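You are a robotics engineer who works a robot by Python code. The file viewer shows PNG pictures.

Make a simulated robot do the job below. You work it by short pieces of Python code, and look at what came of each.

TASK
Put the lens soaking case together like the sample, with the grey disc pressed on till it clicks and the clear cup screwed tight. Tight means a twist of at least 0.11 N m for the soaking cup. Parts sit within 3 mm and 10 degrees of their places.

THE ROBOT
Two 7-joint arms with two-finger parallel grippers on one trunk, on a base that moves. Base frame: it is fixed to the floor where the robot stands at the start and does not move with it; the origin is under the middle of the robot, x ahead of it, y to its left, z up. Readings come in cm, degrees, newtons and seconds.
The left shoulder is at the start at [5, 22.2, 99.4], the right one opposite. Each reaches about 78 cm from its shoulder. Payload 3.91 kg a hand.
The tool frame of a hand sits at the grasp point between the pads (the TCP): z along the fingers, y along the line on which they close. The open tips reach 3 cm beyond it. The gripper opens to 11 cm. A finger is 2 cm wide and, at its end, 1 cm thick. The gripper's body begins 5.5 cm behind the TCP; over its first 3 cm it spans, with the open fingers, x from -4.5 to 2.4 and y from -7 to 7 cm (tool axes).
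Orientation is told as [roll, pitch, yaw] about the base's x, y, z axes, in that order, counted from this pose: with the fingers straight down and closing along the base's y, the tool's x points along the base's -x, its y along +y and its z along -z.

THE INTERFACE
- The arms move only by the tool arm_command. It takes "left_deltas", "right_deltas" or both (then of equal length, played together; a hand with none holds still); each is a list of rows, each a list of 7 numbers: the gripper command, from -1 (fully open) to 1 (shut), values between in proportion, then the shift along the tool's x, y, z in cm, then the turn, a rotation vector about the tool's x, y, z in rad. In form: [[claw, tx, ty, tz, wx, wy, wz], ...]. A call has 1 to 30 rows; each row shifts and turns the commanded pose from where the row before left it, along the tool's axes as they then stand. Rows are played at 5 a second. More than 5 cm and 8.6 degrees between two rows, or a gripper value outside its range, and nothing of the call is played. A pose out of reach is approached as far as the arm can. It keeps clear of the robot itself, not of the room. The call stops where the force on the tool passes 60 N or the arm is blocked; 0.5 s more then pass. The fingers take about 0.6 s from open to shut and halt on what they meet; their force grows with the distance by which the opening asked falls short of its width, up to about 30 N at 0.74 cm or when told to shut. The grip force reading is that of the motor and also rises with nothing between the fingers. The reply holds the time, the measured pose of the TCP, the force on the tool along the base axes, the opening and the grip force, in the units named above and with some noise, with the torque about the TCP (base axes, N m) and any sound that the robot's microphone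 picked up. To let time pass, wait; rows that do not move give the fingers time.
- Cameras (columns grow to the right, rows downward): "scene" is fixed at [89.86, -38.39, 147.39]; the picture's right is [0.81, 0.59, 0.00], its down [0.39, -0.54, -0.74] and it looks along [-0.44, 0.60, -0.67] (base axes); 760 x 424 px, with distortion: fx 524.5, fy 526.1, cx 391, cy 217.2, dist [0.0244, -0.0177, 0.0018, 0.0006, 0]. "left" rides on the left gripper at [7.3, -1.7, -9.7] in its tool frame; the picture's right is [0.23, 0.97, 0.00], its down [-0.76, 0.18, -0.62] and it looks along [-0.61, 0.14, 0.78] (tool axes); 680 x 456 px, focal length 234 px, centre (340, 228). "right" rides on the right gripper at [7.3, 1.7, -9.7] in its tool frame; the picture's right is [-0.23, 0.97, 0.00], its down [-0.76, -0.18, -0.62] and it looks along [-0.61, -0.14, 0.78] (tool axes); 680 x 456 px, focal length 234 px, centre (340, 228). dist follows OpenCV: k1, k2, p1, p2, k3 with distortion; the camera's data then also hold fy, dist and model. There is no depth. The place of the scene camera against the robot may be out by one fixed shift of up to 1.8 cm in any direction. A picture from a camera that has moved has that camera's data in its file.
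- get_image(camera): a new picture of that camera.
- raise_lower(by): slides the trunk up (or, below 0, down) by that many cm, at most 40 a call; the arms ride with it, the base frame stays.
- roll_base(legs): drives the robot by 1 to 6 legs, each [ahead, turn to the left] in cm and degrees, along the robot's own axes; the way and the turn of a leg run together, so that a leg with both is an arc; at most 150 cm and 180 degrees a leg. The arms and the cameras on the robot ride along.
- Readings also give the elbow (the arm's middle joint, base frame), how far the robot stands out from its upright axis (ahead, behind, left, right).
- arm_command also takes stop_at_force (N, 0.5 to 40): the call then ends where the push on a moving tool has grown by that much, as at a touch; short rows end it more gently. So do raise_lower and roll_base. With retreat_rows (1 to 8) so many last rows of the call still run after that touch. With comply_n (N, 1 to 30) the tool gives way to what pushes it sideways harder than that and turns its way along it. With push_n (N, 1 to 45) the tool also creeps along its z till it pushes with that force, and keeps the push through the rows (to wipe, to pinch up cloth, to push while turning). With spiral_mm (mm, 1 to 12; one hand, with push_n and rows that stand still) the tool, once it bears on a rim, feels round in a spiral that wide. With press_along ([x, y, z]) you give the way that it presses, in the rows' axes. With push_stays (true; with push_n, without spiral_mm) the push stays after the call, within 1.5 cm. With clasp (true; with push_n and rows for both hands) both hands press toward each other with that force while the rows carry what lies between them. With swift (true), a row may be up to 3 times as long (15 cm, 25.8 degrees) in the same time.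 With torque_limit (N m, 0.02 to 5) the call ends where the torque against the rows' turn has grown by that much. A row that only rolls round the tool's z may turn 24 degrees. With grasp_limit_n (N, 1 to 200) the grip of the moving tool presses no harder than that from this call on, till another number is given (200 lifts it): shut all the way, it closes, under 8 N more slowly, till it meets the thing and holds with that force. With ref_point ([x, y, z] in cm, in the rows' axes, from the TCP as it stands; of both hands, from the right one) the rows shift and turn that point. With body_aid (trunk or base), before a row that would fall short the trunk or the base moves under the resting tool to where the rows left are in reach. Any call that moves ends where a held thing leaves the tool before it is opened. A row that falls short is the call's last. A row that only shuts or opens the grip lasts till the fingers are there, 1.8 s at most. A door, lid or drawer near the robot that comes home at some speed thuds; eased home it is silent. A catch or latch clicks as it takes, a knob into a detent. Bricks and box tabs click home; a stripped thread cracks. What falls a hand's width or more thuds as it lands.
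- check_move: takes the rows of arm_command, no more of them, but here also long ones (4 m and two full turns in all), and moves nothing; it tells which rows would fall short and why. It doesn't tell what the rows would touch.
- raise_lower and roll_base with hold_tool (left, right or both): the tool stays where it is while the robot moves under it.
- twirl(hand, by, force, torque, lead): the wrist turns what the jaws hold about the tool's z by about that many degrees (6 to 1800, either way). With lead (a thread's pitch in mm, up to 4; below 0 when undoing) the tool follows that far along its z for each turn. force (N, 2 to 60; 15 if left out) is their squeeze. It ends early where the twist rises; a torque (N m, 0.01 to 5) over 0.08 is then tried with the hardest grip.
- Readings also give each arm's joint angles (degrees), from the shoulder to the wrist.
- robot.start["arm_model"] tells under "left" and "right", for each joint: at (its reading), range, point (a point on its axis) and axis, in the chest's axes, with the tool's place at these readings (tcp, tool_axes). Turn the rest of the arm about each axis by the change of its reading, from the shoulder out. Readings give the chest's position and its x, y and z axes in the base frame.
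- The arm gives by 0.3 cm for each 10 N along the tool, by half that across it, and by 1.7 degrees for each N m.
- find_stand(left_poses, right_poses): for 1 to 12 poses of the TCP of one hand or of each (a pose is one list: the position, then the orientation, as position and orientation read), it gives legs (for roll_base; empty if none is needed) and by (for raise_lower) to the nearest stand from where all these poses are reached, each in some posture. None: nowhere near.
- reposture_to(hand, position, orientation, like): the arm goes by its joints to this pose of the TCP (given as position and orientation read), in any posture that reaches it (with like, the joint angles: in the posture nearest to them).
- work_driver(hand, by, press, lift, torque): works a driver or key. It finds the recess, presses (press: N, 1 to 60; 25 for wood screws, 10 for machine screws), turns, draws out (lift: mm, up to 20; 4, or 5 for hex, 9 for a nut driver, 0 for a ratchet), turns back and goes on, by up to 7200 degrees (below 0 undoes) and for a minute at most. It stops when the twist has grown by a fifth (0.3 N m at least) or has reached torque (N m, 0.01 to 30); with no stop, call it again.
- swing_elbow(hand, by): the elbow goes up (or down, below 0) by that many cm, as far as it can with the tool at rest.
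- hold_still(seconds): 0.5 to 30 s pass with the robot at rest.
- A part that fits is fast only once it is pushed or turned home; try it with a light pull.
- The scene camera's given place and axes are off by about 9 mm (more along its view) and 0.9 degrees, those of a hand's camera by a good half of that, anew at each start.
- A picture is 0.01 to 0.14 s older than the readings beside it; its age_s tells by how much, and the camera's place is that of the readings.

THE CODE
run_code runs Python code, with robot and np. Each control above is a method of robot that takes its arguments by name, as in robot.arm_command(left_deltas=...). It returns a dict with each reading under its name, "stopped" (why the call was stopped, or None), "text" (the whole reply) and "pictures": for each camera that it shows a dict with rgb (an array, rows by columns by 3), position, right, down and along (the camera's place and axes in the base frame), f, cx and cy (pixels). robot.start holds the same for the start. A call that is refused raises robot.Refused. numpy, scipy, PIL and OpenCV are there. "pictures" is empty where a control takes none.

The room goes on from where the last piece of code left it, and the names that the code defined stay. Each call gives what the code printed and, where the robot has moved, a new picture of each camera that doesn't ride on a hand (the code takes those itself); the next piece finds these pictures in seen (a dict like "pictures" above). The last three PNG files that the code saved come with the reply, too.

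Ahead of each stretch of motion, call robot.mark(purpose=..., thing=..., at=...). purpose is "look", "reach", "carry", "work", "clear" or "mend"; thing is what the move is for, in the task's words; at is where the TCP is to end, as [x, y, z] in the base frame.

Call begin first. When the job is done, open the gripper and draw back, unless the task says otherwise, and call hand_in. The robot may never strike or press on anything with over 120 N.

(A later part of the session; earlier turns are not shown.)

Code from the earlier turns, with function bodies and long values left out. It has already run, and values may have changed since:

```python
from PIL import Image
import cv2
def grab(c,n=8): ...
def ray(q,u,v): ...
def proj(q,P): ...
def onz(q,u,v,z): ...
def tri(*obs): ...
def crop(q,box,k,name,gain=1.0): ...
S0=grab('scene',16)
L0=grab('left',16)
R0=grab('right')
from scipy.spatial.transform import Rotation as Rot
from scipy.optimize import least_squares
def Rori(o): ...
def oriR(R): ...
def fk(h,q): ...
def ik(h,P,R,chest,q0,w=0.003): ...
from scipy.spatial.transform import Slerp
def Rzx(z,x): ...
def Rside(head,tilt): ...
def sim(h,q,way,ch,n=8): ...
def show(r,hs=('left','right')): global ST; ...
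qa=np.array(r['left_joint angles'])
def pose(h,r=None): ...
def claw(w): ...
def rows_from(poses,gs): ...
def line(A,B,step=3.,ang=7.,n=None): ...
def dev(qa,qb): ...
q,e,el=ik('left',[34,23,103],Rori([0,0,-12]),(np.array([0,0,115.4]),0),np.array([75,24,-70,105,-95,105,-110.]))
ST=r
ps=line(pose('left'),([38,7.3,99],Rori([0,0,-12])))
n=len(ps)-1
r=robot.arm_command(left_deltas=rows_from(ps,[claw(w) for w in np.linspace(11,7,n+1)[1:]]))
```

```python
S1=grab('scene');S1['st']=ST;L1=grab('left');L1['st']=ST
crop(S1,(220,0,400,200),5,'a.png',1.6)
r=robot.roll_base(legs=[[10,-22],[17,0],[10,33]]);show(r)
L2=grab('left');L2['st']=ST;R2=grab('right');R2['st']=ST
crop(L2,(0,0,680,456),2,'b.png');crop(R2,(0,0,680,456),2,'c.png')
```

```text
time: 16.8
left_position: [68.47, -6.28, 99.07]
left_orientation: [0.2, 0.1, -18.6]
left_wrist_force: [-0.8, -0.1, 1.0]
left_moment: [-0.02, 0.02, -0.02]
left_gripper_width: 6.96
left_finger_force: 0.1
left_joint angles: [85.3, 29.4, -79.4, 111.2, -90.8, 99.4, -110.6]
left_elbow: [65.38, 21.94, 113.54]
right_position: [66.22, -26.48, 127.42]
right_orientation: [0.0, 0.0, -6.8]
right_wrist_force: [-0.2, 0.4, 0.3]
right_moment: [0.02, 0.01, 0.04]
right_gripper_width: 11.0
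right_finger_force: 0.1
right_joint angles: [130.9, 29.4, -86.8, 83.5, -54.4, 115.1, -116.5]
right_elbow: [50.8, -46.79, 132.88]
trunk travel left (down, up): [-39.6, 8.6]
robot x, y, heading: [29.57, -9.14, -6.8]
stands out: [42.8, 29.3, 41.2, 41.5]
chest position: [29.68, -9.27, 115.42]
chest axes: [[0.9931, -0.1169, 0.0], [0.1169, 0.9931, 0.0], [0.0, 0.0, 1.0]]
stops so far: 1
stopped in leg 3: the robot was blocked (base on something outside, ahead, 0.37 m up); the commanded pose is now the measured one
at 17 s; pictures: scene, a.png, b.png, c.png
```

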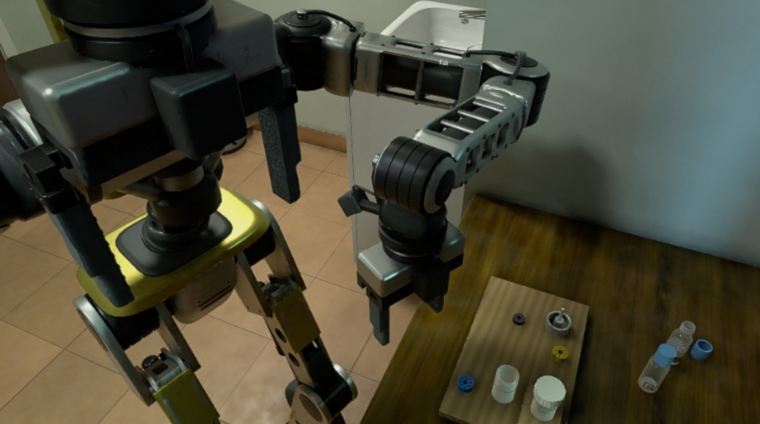

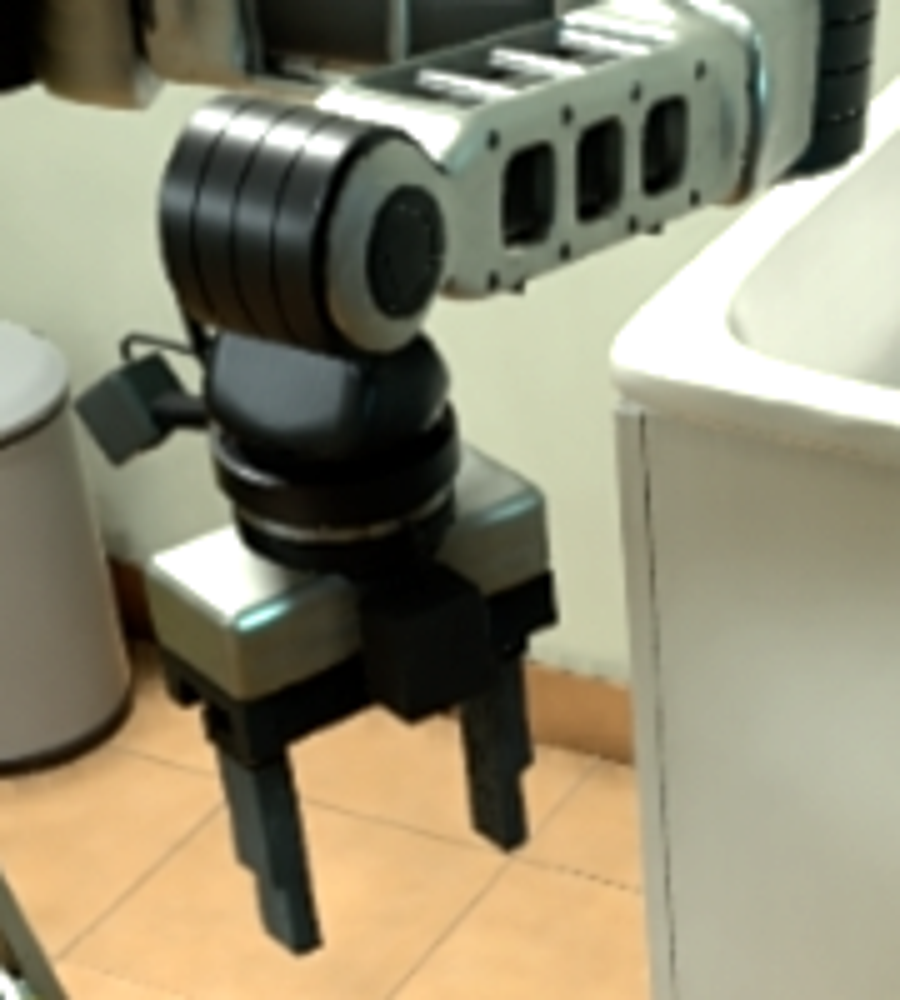

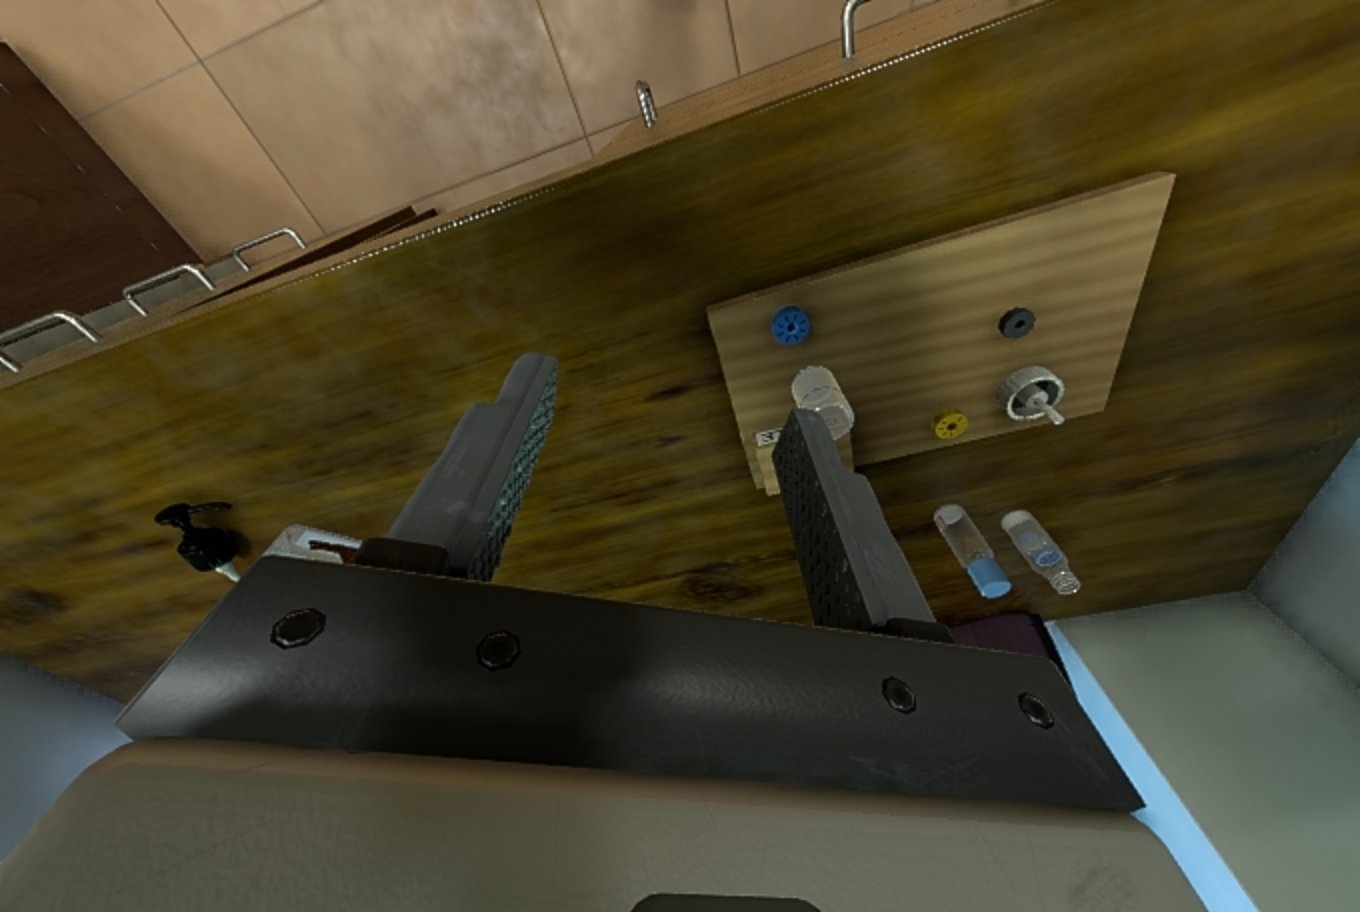

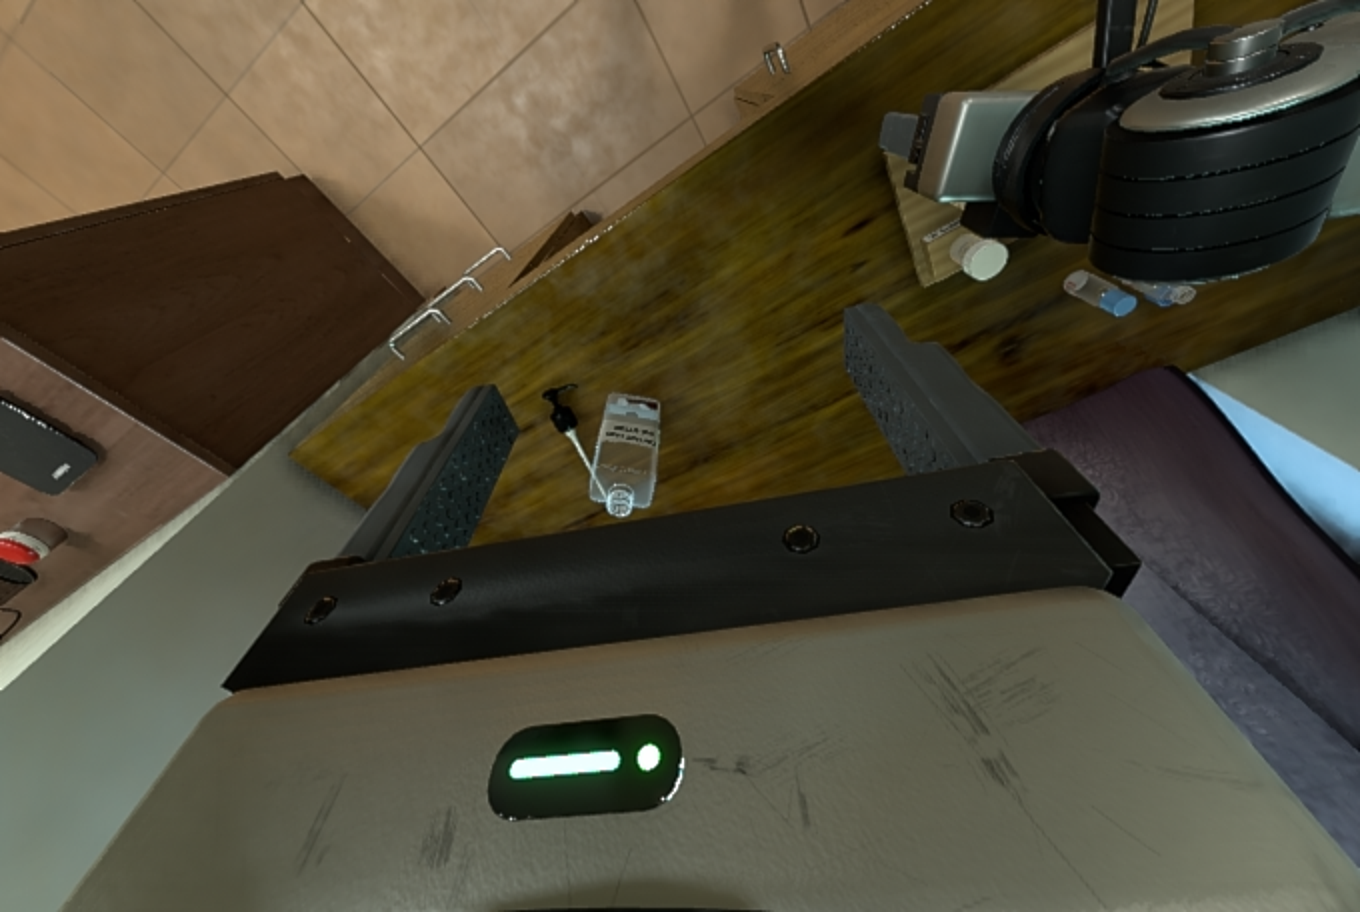

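```python
print('door handle',tri((L0,223,157),(R0,367,152),(L2,324,52)))
robot.mark(purpose='reach',thing='lens baskets on the board',at=[67,2,99])
r=robot.roll_base(legs=[[0,12]]);show(r)
def snap(c,n=8):
    q=grab(c,n);q['st']=ST;return q
L3=snap('left')
crop(L3,(0,0,680,456),2,'b.png');crop(L3,(280,150,400,290),8,'a.png',1.4)
```

```text
door handle (array([61.7 , -9.24, 48.87]), [1.58, 2.25, 0.88])
time: 18.2
left_position: [66.9, 1.78, 99.22]
left_orientation: [0.2, 0.0, -6.5]
left_wrist_force: [0.3, 0.0, 0.6]
left_moment: [0.0, -0.03, 0.0]
left_gripper_width: 6.96
left_finger_force: 0.0
left_joint angles: [85.3, 29.5, -79.4, 111.2, -90.9, 99.4, -110.6]
left_elbow: [57.99, 28.82, 113.37]
right_position: [69.0, -18.64, 127.46]
right_orientation: [0.2, 0.1, 5.3]
right_wrist_force: [0.3, -0.4, -0.8]
right_moment: [0.0, -0.01, 0.01]
right_gripper_width: 11.0
right_finger_force: 0.1
right_joint angles: [130.9, 29.4, -86.8, 83.5, -54.4, 115.1, -116.5]
right_elbow: [58.14, -41.66, 133.33]
trunk travel left (down, up): [-39.6, 8.6]
robot x, y, heading: [29.89, -9.29, 5.5]
stands out: [42.8, 29.3, 41.3, 41.4]
chest position: [29.67, -9.26, 115.42]
chest axes: [[0.9956, 0.0939, 0.0], [-0.0939, 0.9956, -0.0002], [0.0, 0.0002, 1.0]]
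stops so far: 1
at 18 s; pictures: scene, b.png, a.png
```

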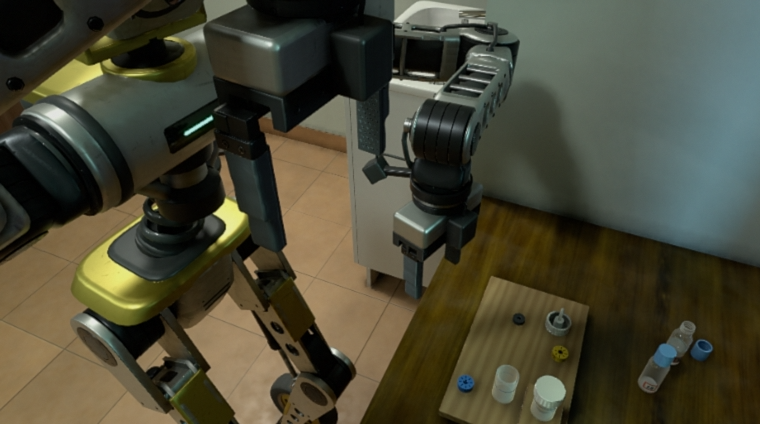

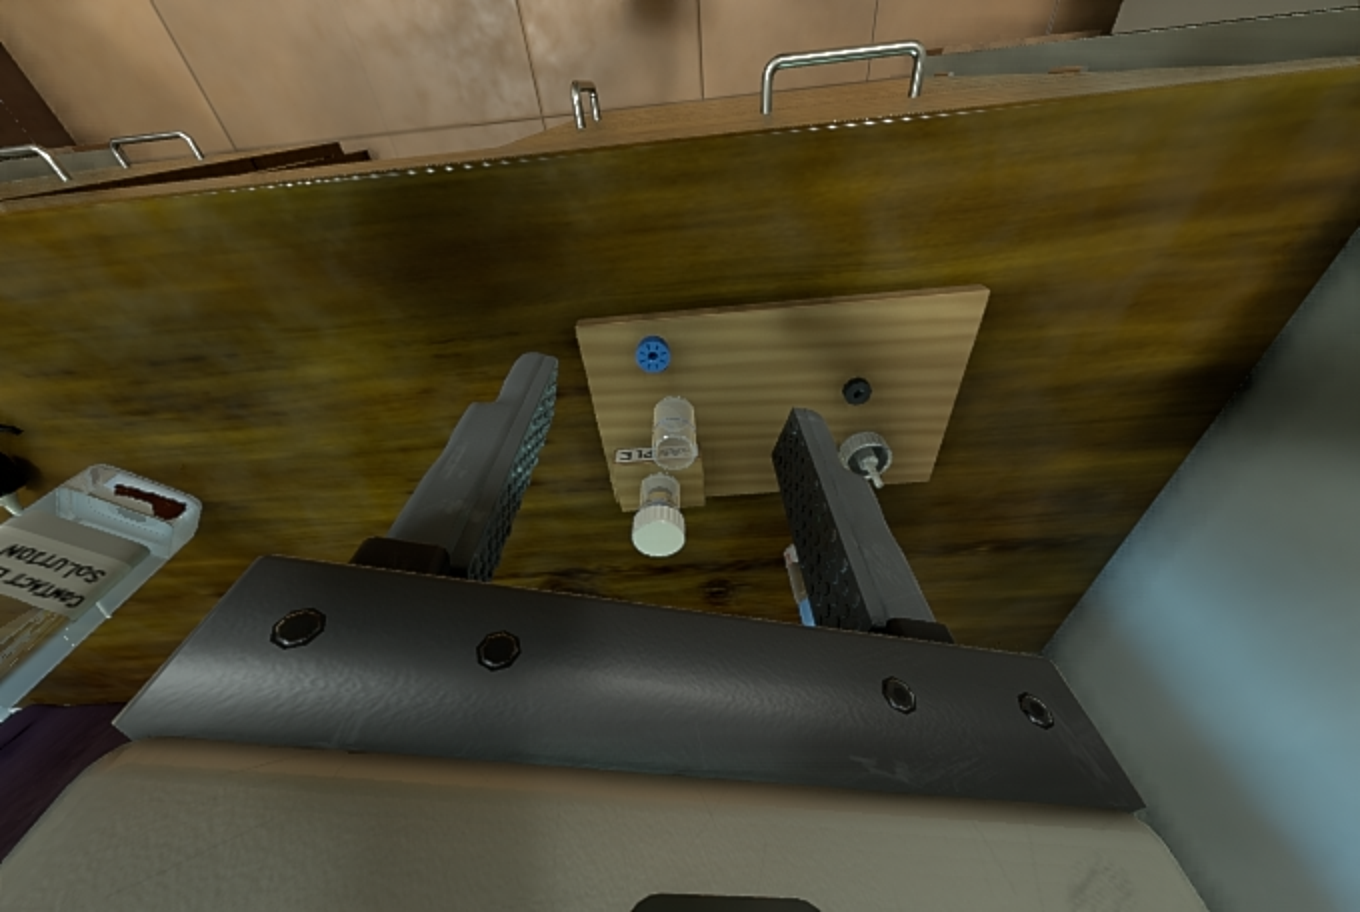

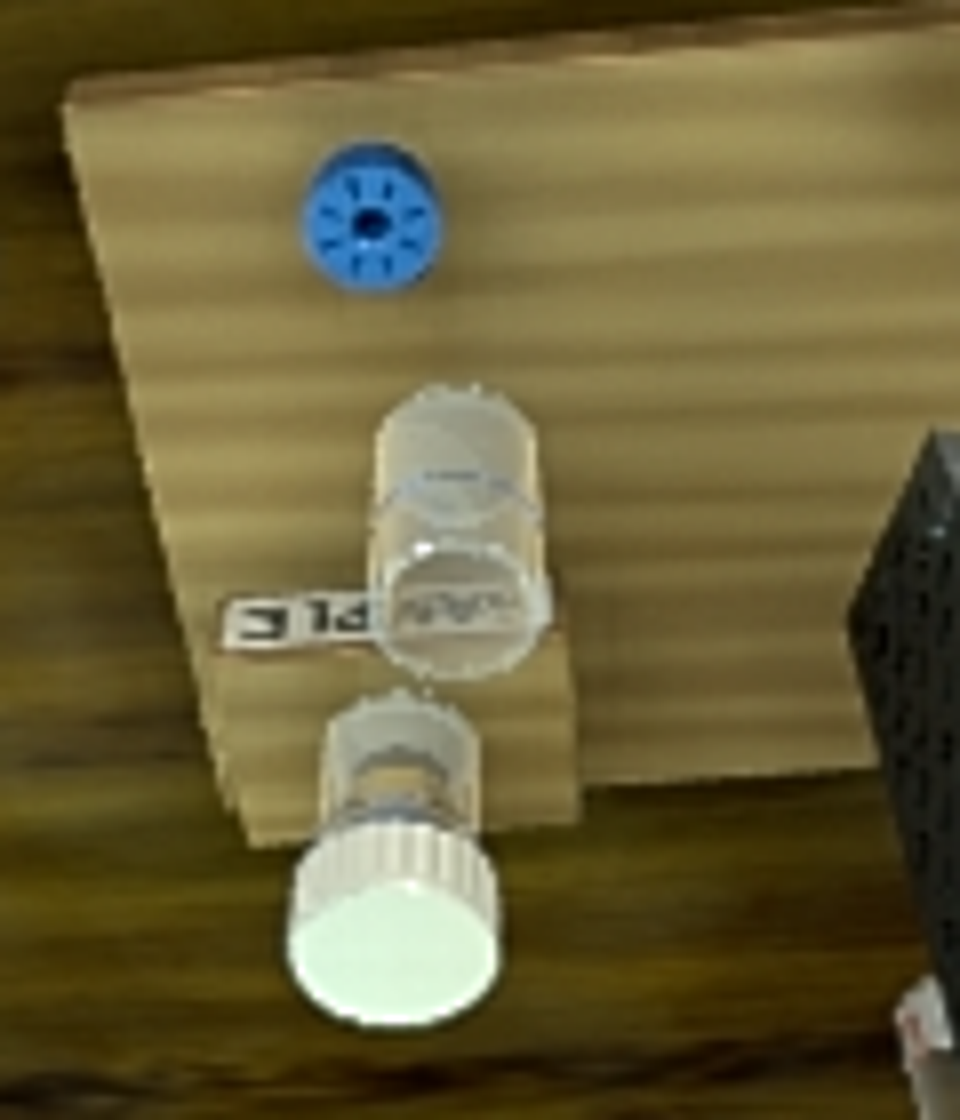

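```python
print('blue',tri((L0,221.7,253.5),(L2,395,163.3),(L3,325.8,177.4)))
def go(h,P,R=None,w=None,step=3.,ang=7.,g=None,hold=0,**kw):
    global ST
    A=CMD.get(h) or pose(h)
    R=A[1] if R is None else R
    ps=line(A,(P,R),step,ang);n=len(ps)-1
    if g is None: g=claw(w) if w is not None else G[h]
    rows=rows_from(ps,[g]*n)+[[g,0,0,0,0,0,0]]*hold
    r=robot.arm_command(**{h+'_deltas':rows},**kw);ST=r;G[h]=g
    CMD[h]=None
    brief(r,h);return r
def brief(r,h):
    print('t',r['time'],h,r[h+'_position'],r[h+'_orientation'],'F',r[h+'_wrist_force'],'M',r[h+'_moment'],'w',r[h+'_gripper_width'],r[h+'_finger_force'],'q',r[h+'_joint angles'],'el',r[h+'_elbow'])
    known=set(robot.start.keys())
    for k in r:
        if k not in known and k!='stops so far': print('  ',k,r[k])
    if r['stopped']: print('  STOP',r['stopped'])
CMD={};G={'left':claw(7),'right':-1}
robot.mark(purpose='reach',thing='blue lens basket',at=[74.4,0.5,81])
r=go('left',[73.5,0.5,88.5],Rori([0,0,0]),w=4.6)
L4=snap('left')
crop(L4,(0,0,680,456),2,'b.png');crop(L4,(300,140,440,310),7,'a.png',1.4)
```

```text
blue (array([74.17,  0.57, 79.56]), [0.13, 0.12, 0.21])
t 19.7 left [73.5, 0.49, 88.36] [-0.1, -0.2, -0.1] F [-0.1, 0.1, 0.3] M [-0.02, -0.01, -0.01] w 4.62 0.0 q [76.0, 22.3, -86.8, 91.7, -103.1, 88.1, -116.3] el [59.31, 25.43, 108.48]
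   left joints allow a turn about the tool's z of [50.0, -300.0]
at 20 s; pictures: scene, b.png, a.png
```

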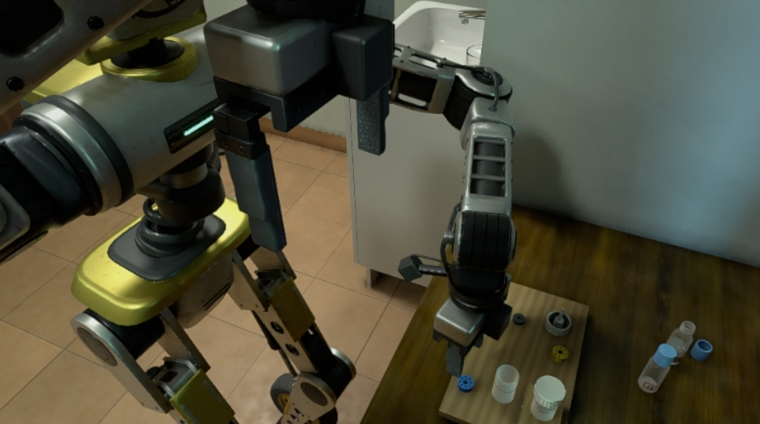

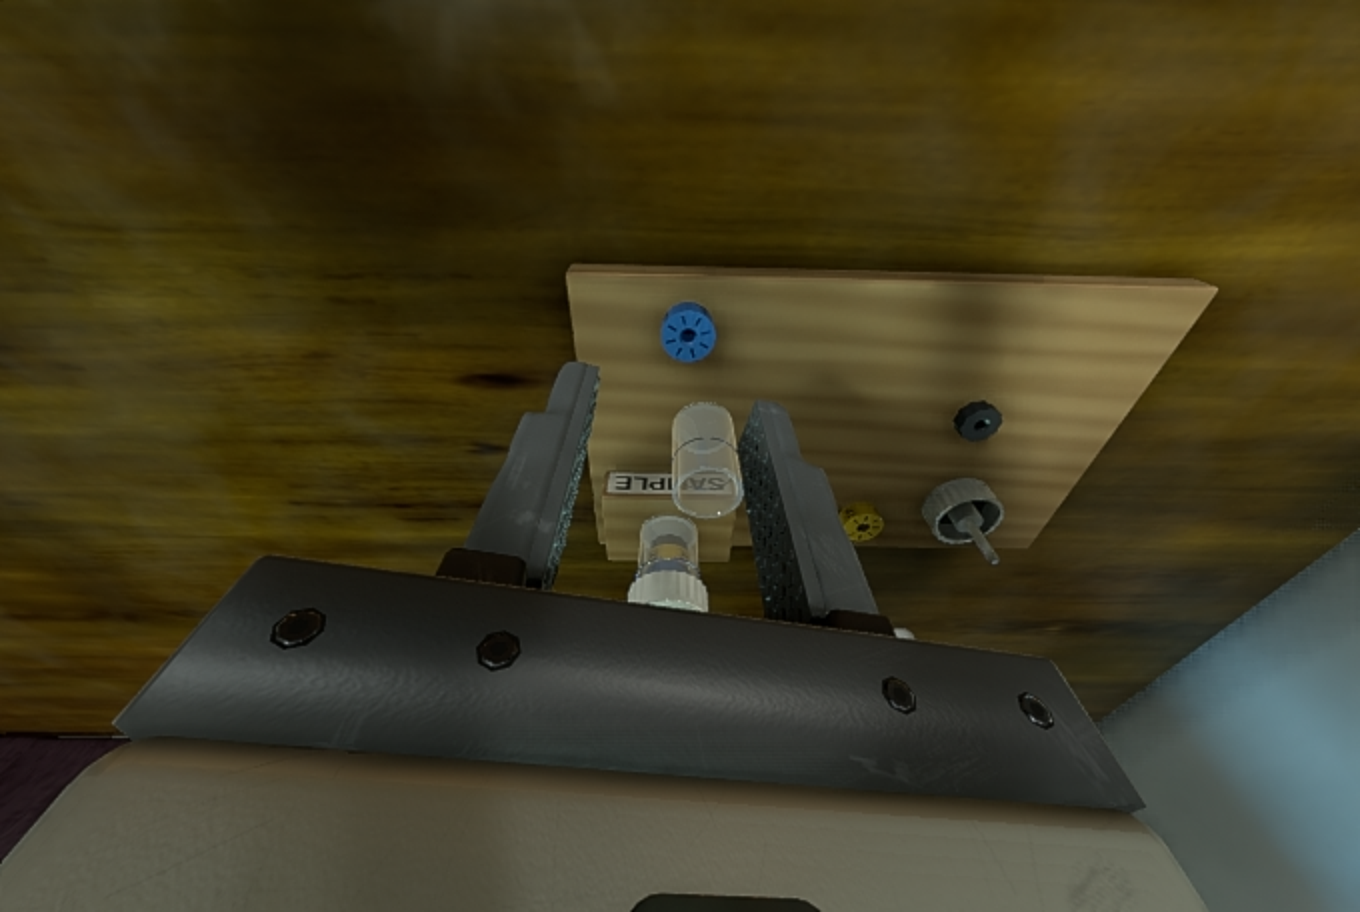

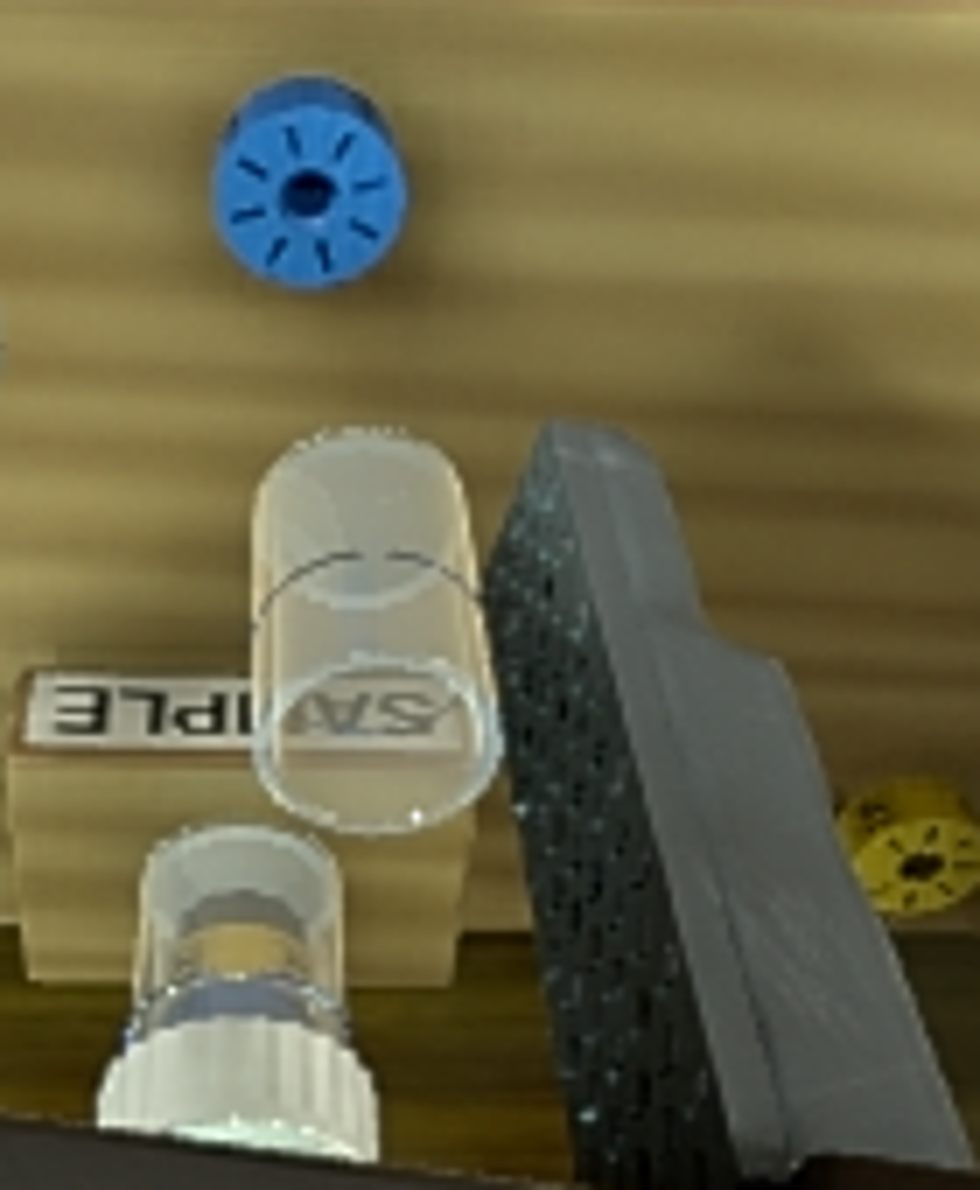

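```python
def tiles(items,name,half=12,k=10,cols=6,marks=None):
    T=2*half*k;rows=(len(items)+cols-1)//cols;out=np.zeros((rows*T,cols*T,3),np.uint8)
    for i,(q,uv,lab) in enumerate(items):
        M=np.array([[1/k,0,uv[0]-(T/2)/k],[0,1/k,uv[1]-(T/2)/k]])
        t=cv2.warpAffine(q['rgb'],M,(T,T),flags=cv2.INTER_CUBIC|cv2.WARP_INVERSE_MAP).astype(float)
        t=np.clip(t*230/max(np.percentile(t,99.5),30),0,255).astype(np.uint8).copy()
        cv2.drawMarker(t,(T//2,T//2),(255,0,0),cv2.MARKER_CROSS,9,1)
        cv2.putText(t,lab,(3,12),0,.4,(255,255,255),1)
        out[i//cols*T:(i//cols+1)*T,i%cols*T:(i%cols+1)*T]=t
    Image.fromarray(out).save(name)
IM={'S0':S0,'L0':L0,'L1':L1,'L2':L2,'L3':L3,'L4':L4};L0['st']=robot.start
OB={'blue':{'S0':(465.1,381.5),'L0':(221.7,253.5),'L2':(395,163.3),'L3':(325.8,177.4),'L4':(343.6,167.3)},
'yellow':{'S0':(559.6,351.6),'L0':(271.2,283.5),'L2':(475.3,212.8),'L4':(431.2,263)},
'grey':{'S0':(518.7,317.8),'L0':(282.5,266),'L2':(508.8,161.7),'L3':(428.5,196),'L4':(490.3,212)},
'stem':{'S0':(562.2,308.5),'L0':(288.3,291.8),'L2':(529.5,210),'L3':(440,242),'L4':(497.3,280)},
'nl':{'S0':(492,275.8),'L0':(312.3,245.2),'L2':(587.5,87.7),'L3':(494.6,144.6),'L4':(608.5,143.3)},
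'nr':{'S0':(438.6,409.6),'L2':(353.2,155.3),'L3':(287.3,162.5),'L4':(282.7,136)},
'fl':{'S0':(588.7,305.6),'L0':(314.4,287.7),'L2':(551,205),'L3':(464.3,240.5),'L4':(514,273.7)}}
tiles([(IM[i],uv,k+' '+i) for k in OB for i,uv in OB[k].items()],'a.png',half=10,cols=7)
crop(L4,(250,165,430,260),8,'b.png',1.8);crop(L4,(410,190,520,295),10,'c.png',1.8)
```

```text
at 20 s; pictures: a.png, b.png, c.png
```

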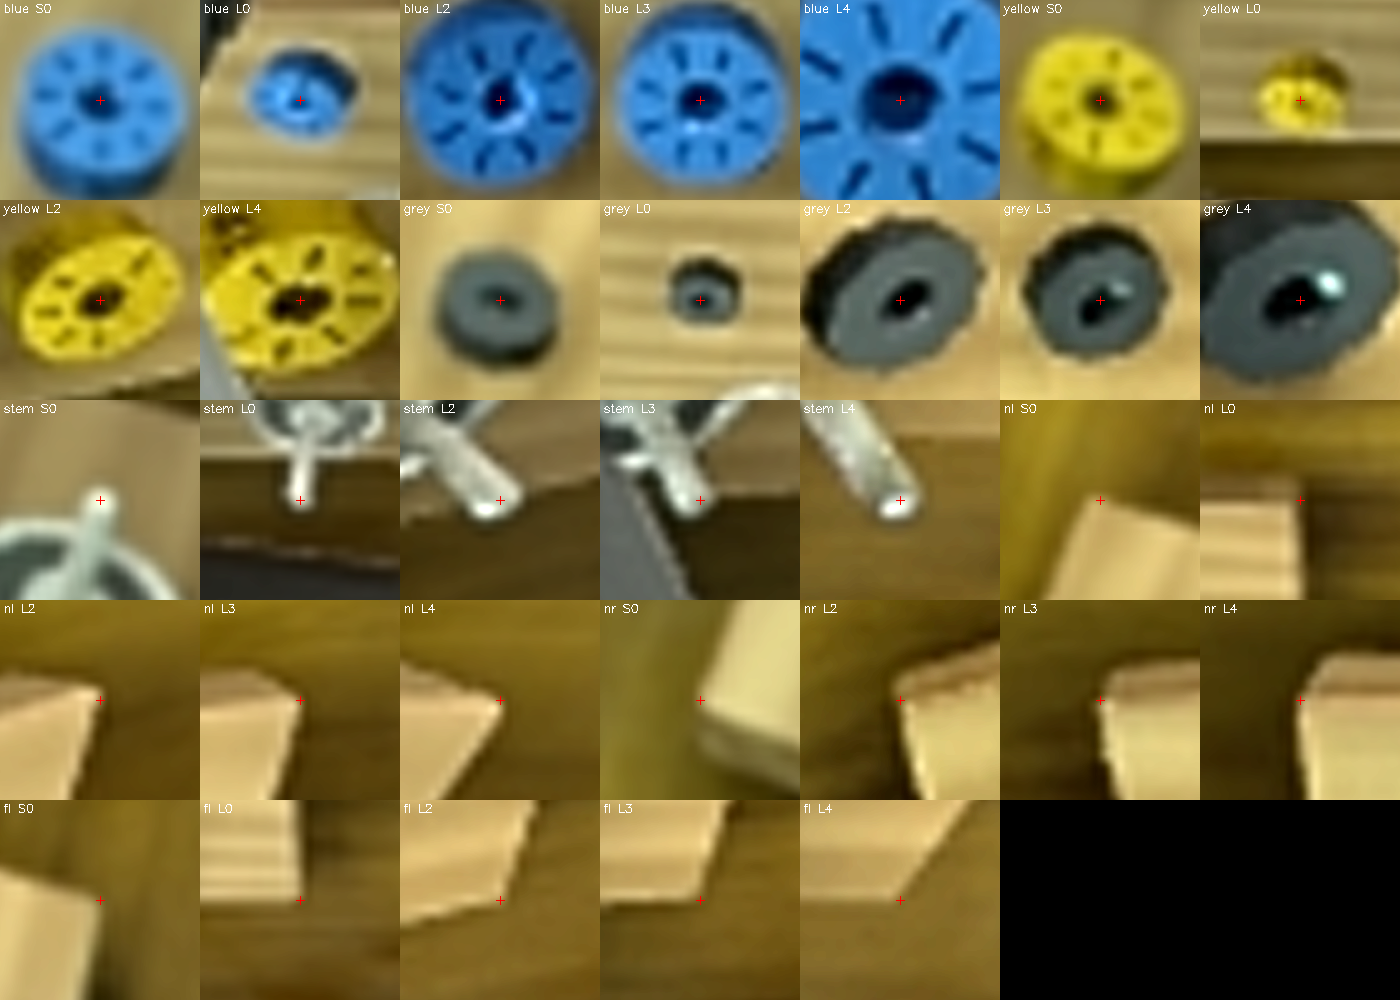

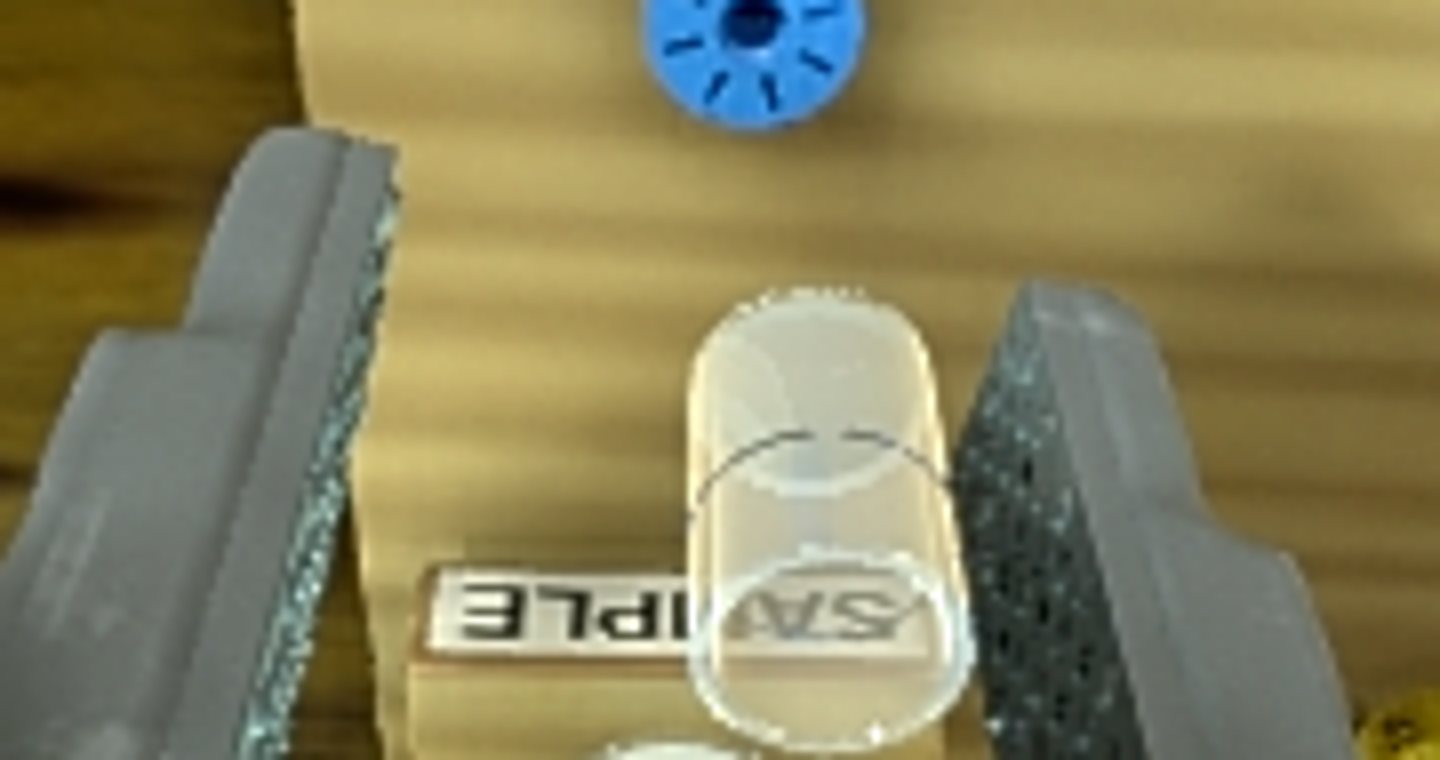

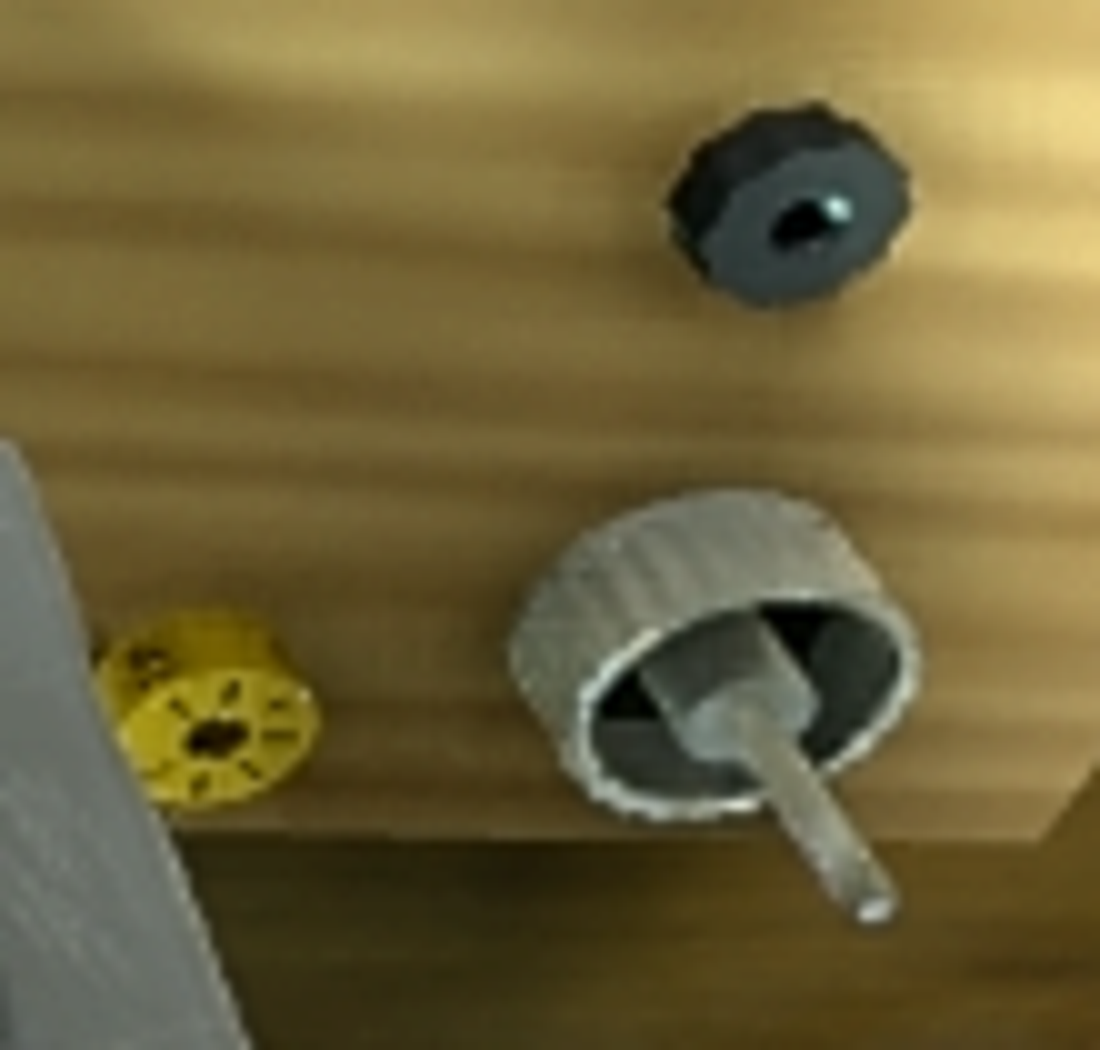

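```python
def toolcam(h):
    s=1 if h=='left' else -1
    q=L0 if h=='left' else R0
    al=np.array([-0.6062,0.1412*s,0.7826]);al/=np.linalg.norm(al);ri=np.array([0.2268*s,0.9739,0]);ri-=al*(ri@al);ri/=np.linalg.norm(ri)
    return dict(position=np.array([7.3,-1.7*s,-9.7]),right=ri,down=np.cross(al,ri),along=al,f=234.4,cx=340.,cy=228.)
TC=toolcam('left')
for q in (L0,L2,L3,L4):
    P,R=pose('left',q['st']);print(R.T@(q['position']-P),(R.T@q['along']).round(4).tolist(),(R.T@q['right']).round(4).tolist())
print([robot.get_image(camera='left')['pictures']['left']['position'] for i in range(3)])
it=[]
for q,w in ((L0,11.02),(L1,6.96),(L4,4.62)):
    for sx,sy in ((1,-1),(-1,-1),(1,1),(-1,1)):
        uv=proj(TC,[sx,sy*w/2,3])[0];print(w,sx,sy,uv);it.append((q,uv,f'{w} {sx} {sy}'))
tiles(it,'a.png',half=16,cols=4)
```

```text
[ 7.34 -1.64 -9.86] [-0.6073, 0.1396, 0.782] [0.2263, 0.974, 0.0018]
[ 7.3  -1.73 -9.89] [-0.6084, 0.142, 0.7808] [0.2276, 0.9737, 0.0003]
[ 7.26 -1.62 -9.73] [-0.6054, 0.1411, 0.7833] [0.2299, 0.9732, 0.0023]
[ 7.24 -1.79 -9.86] [-0.6074, 0.1414, 0.7817] [0.2272, 0.9738, 0.0003]
[array([66.22, -1.27, 98.2 ]), array([66.22, -1.27, 98.2 ]), array([66.22, -1.27, 98.2 ])]
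11.02 1 -1 [248.87 160.99]
11.02 -1 -1 [249.16 191.38]
11.02 1 1 [428.72 199.08]
11.02 -1 1 [415.34 223.62]
6.96 1 -1 [285.11 168.67]
6.96 -1 -1 [282.41 197.83]
6.96 1 1 [398.49 192.68]
6.96 -1 1 [387.2  218.16]
4.62 1 -1 [305.31 172.95]
4.62 -1 -1 [300.99 201.44]
4.62 1 1 [380.52 188.87]
4.62 -1 1 [370.51 214.92]
at 20 s; pictures: a.png
```

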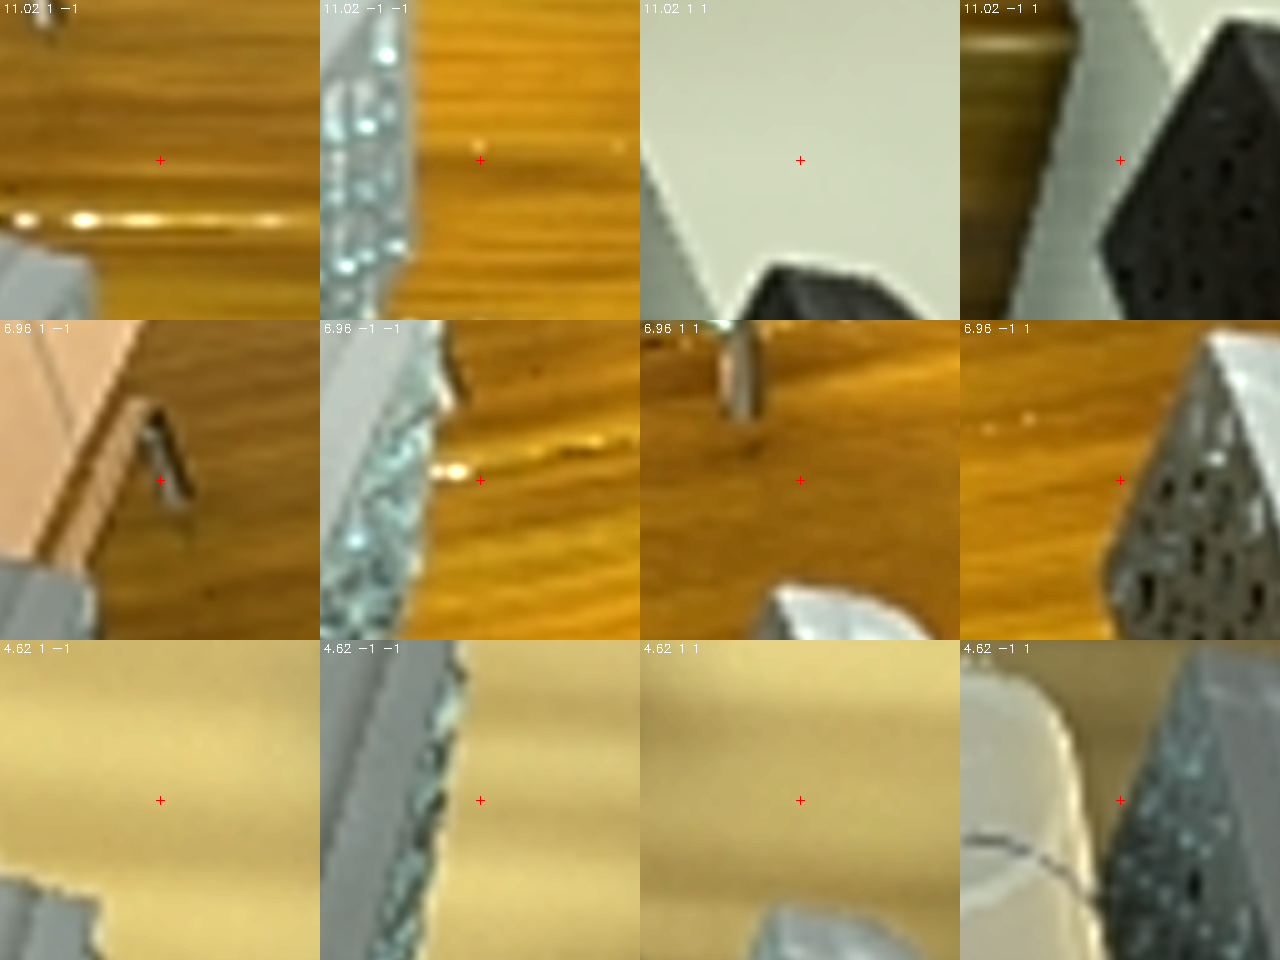

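```python
from scipy.ndimage import map_coordinates,gaussian_filter1d
def edge(q,p,nrm,rad=3,tang=2):
    nrm=np.array(nrm,float);nrm/=np.linalg.norm(nrm);t=np.array([-nrm[1],nrm[0]]);s=np.arange(-rad,rad+.01,.1)
    pr=0
    for a in np.linspace(-tang,tang,5):
        xy=np.array(p)+np.outer(s,nrm)+a*t
        pr=pr+np.stack([map_coordinates(q['rgb'][...,c].astype(np.float32),[xy[:,1],xy[:,0]],order=1) for c in range(3)],1)/5
    g=np.linalg.norm(gaussian_filter1d(pr,5,axis=0,order=1,mode='nearest'),axis=1);i=g.argmax();return np.array(p)+s[i]*nrm,g[i]*10
FC=[(11.02,1,-1,242.1,171.0),(11.02,-1,-1,242.6,201.1),(11.02,1,1,425.9,209.3),(11.02,-1,1,413.2,232.3),(6.96,1,-1,278.7,178.3),(6.96,-1,-1,276.7,207.1),(6.96,1,1,396,202.8),(6.96,-1,1,385.2,227.2),(4.62,1,-1,299.5,182.7),(4.62,1,1,377.9,199.2),(4.62,-1,1,368.2,223.9)]
FE=[]
for q,w,sy,a,b in [(L0,11.02,1,(413.2,232.3),(446,316)),(L3,6.96,1,(385.2,227.2),(407.5,313)),(L4,4.62,1,(368.2,223.9),(382.5,309)),(L3,6.96,-1,(276.7,207.1),(244.5,290)),(L4,4.62,-1,(295,211),(274,294))]:
    a=np.array(a);b=np.array(b);d=b-a
    for t in (.3,.5,.7,.9):
        p,g=edge(q,a+d*t,[d[1],-d[0]]);FE.append((w,sy,p,q))
SY={'rail':((130.3,277.5),(525.3,329)),'s1':((148.7,313.2),(517.7,354.7)),'s2':((248.8,324.7),(449.2,347.2)),'rail2':((56.5,360.7),(572.3,402.7))}
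tiles([(e[3],e[2],'') for e in FE]+[(L3,p,k) for k in SY for p in SY[k]],'a.png',half=16,k=6,cols=7)
OB['stem'].update({'L2':(528.8,210.3),'L3':(439.3,242.5),'L4':(497.1,280.3),'S0':(562.1,308.2),'L0':(288.3,292)})
OB['blue'].update({'L2':(395.2,163.4),'L3':(325.9,177.6),'L4':(343.6,167.6)});OB['yellow']['L4']=(431.2,263.3);OB['grey']['L3']=(428.6,196.1)
OB['nl']['S0']=(491.3,275.4);OB['nr']['S0']=(438.6,410.2)
def camfix(q,d):
    Rc=np.stack([q['right'],q['down'],q['along']],1);Rc=Rot.from_matrix(Rc).as_matrix();Rn=Rc@Rot.from_rotvec(d[3:6]).as_matrix()
    o=dict(q);o.update(position=np.array(q['position'])+Rc@d[:3],right=Rn[:,0],down=Rn[:,1],along=Rn[:,2]);return o
def toolpose(q,h='left'):
    T=toolcam(h);Rt=np.stack([T['right'],T['down'],T['along']],1);Rc=Rot.from_matrix(np.stack([q['right'],q['down'],q['along']],1)).as_matrix()
    R=Rc@Rt.T;return np.array(q['position'])-R@T['position'],R
for k in ('L0','L1','L2','L3','L4'):
    P,R=toolpose(IM[k]);print(k,P,oriR(R),IM[k]['st']['left_position'],IM[k]['st']['left_orientation'])
def BA(verbose=True):
    global DL,DS,PT,DI,TIP,TCc
    names=list(OB);ims=sorted({i for k in OB for i in OB[k] if i[0]=='L'})
    P0=np.array([tri(*[(IM[i],*uv) for i,uv in OB[k].items()])[0] for k in names])
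    x0=np.r_[np.zeros(12),1,3,0, 2.1,6.3,-5.5,-7.4, 2.2,5,2.6,-6.5,P0.ravel(),np.zeros(6*len(ims))]
    def f(x):
        dl,ds=x[:6],x[6:12];hw,tz,dw=x[12:15];P=x[23:23+P0.size].reshape(-1,3);di=x[23+P0.size:].reshape(-1,6)
        T=camfix(TC,dl);r=[dl[:3]/.4,dl[3:]/.008,ds[:3]/1.,ds[3:]/.012,[(hw-1)/.05,(tz-3)/.15,dw/.03],(di[:,:3]/.06).ravel(),(di[:,3:]/.0015).ravel()]
        for w,sx,sy,u,v in FC: r.append((proj(T,[sx*hw,sy*(w/2+dw),tz])[0]-(u,v))/.4)
        for w,sy,p,_ in FE:
            a,b=proj(T,[[-hw,sy*(w/2+dw),tz],[-hw,sy*(w/2+dw),-2]]);d=(b-a)/np.linalg.norm(b-a);r.append([((p-a)@[d[1],-d[0]])/.6])
        for k,(X,Y,Z) in {'rail':x[[15,16,17]],'rail2':x[[15,16,18]],'s1':x[[19,20,22]],'s2':x[[19,21,22]]}.items():
            r.append((proj(T,[[X,-Y,Z],[X,Y,Z]])-np.array(SY[k])).ravel()/(1 if k[0]=='s' else 3))
        C={i:camfix(camfix(IM[i],dl),di[j]) for j,i in enumerate(ims)};C['S0']=camfix(S0,ds)
        for j,k in enumerate(names):
            for i,uv in OB[k].items(): r.append((proj(C[i],P[j])[0]-uv)/.3)
        z={k:P[j,2] for j,k in enumerate(names)}
        r.append(np.array([z['nl']-z['nr'],z['nl']-z['fl'],z['blue']-z['yellow']])/.01)
        return np.concatenate(r)
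    s=least_squares(f,x0,loss='soft_l1',f_scale=1.5,x_scale='jac');x=s.x;sd=np.sqrt(np.diag(np.linalg.pinv(s.jac.T@s.jac)))
    DL,DS=x[:6],x[6:12];TIP=x[12:15];PT={k:x[23+3*j:26+3*j] for j,k in enumerate(names)};DI={i:x[23+P0.size+6*j:29+P0.size+6*j] for j,i in enumerate(ims)};TCc=camfix(TC,DL)
    print('rms',np.sqrt(np.mean(s.fun**2)),'max',abs(s.fun).max(),'cam',TCc['position'],np.degrees(DL[3:]),'sd',sd[:3],np.degrees(sd[3:6]),'scene',DS[:3],np.degrees(DS[3:]),'tip',TIP,x[15:23])
    for j,k in enumerate(names): print(k,PT[k],sd[23+3*j:26+3*j])
    for i in ims: print(i,DI[i][:3],np.degrees(DI[i][3:]))
    return s
s=BA()
```

```text
L0 [ 33.99  21.75 111.94] [-0.09 -0.07 -0.03] [34.02, 21.71, 111.77] [0.0, 0.0, 0.0]
L1 [38.01  7.47 99.11] [  0.24   0.05 -11.79] [38.1, 7.38, 99.15] [0.2, 0.1, -11.9]
L2 [68.48 -6.31 99.29] [  0.22  -0.07 -18.56] [68.47, -6.28, 99.07] [0.2, 0.1, -18.6]
L3 [66.94  1.86 99.24] [ 0.06  0.03 -6.32] [66.9, 1.78, 99.22] [0.2, 0.0, -6.5]
L4 [73.57  0.4  88.53] [-0.1  -0.29 -0.08] [73.5, 0.49, 88.36] [-0.1, -0.2, -0.1]
rms 0.7904362454181425 max 2.9220615804021914 cam [ 7.62 -1.71 -9.21] [0.16 0.7  0.02] sd [0.03 0.1  0.13] [0.14 0.12 0.08] scene [-0.78 -0.09 -0.59] [0.21 0.35 0.32] tip [0.98 2.95 0.05] [ 2.22  5.48 -5.53 -7.39  2.26  4.59  2.52 -6.38]
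blue [74.01  1.12 78.63] [0.09 0.06 0.21]
yellow [83.28 14.08 78.63] [0.12 0.1  0.21]
grey [75.31 16.53 78.39] [0.1  0.1  0.21]
stem [80.88 19.09 82.15] [0.11 0.11 0.2 ]
nl [67.17 22.94 77.49] [0.09 0.12 0.2 ]
nr [72.93 -4.36 77.49] [0.09 0.06 0.2 ]
fl [83.7  26.5  77.49] [0.13 0.14 0.2 ]
L0 [0.   0.03 0.  ] [-0.05  0.03 -0.06]
L2 [ 0.02 -0.01 -0.02] [-0.01  0.08 -0.23]
L3 [-0.04  0.05 -0.02] [-0.02 -0.07  0.03]
L4 [ 0.01 -0.07  0.03] [ 0.11 -0.04  0.09]
at 20 s; pictures: a.png
```

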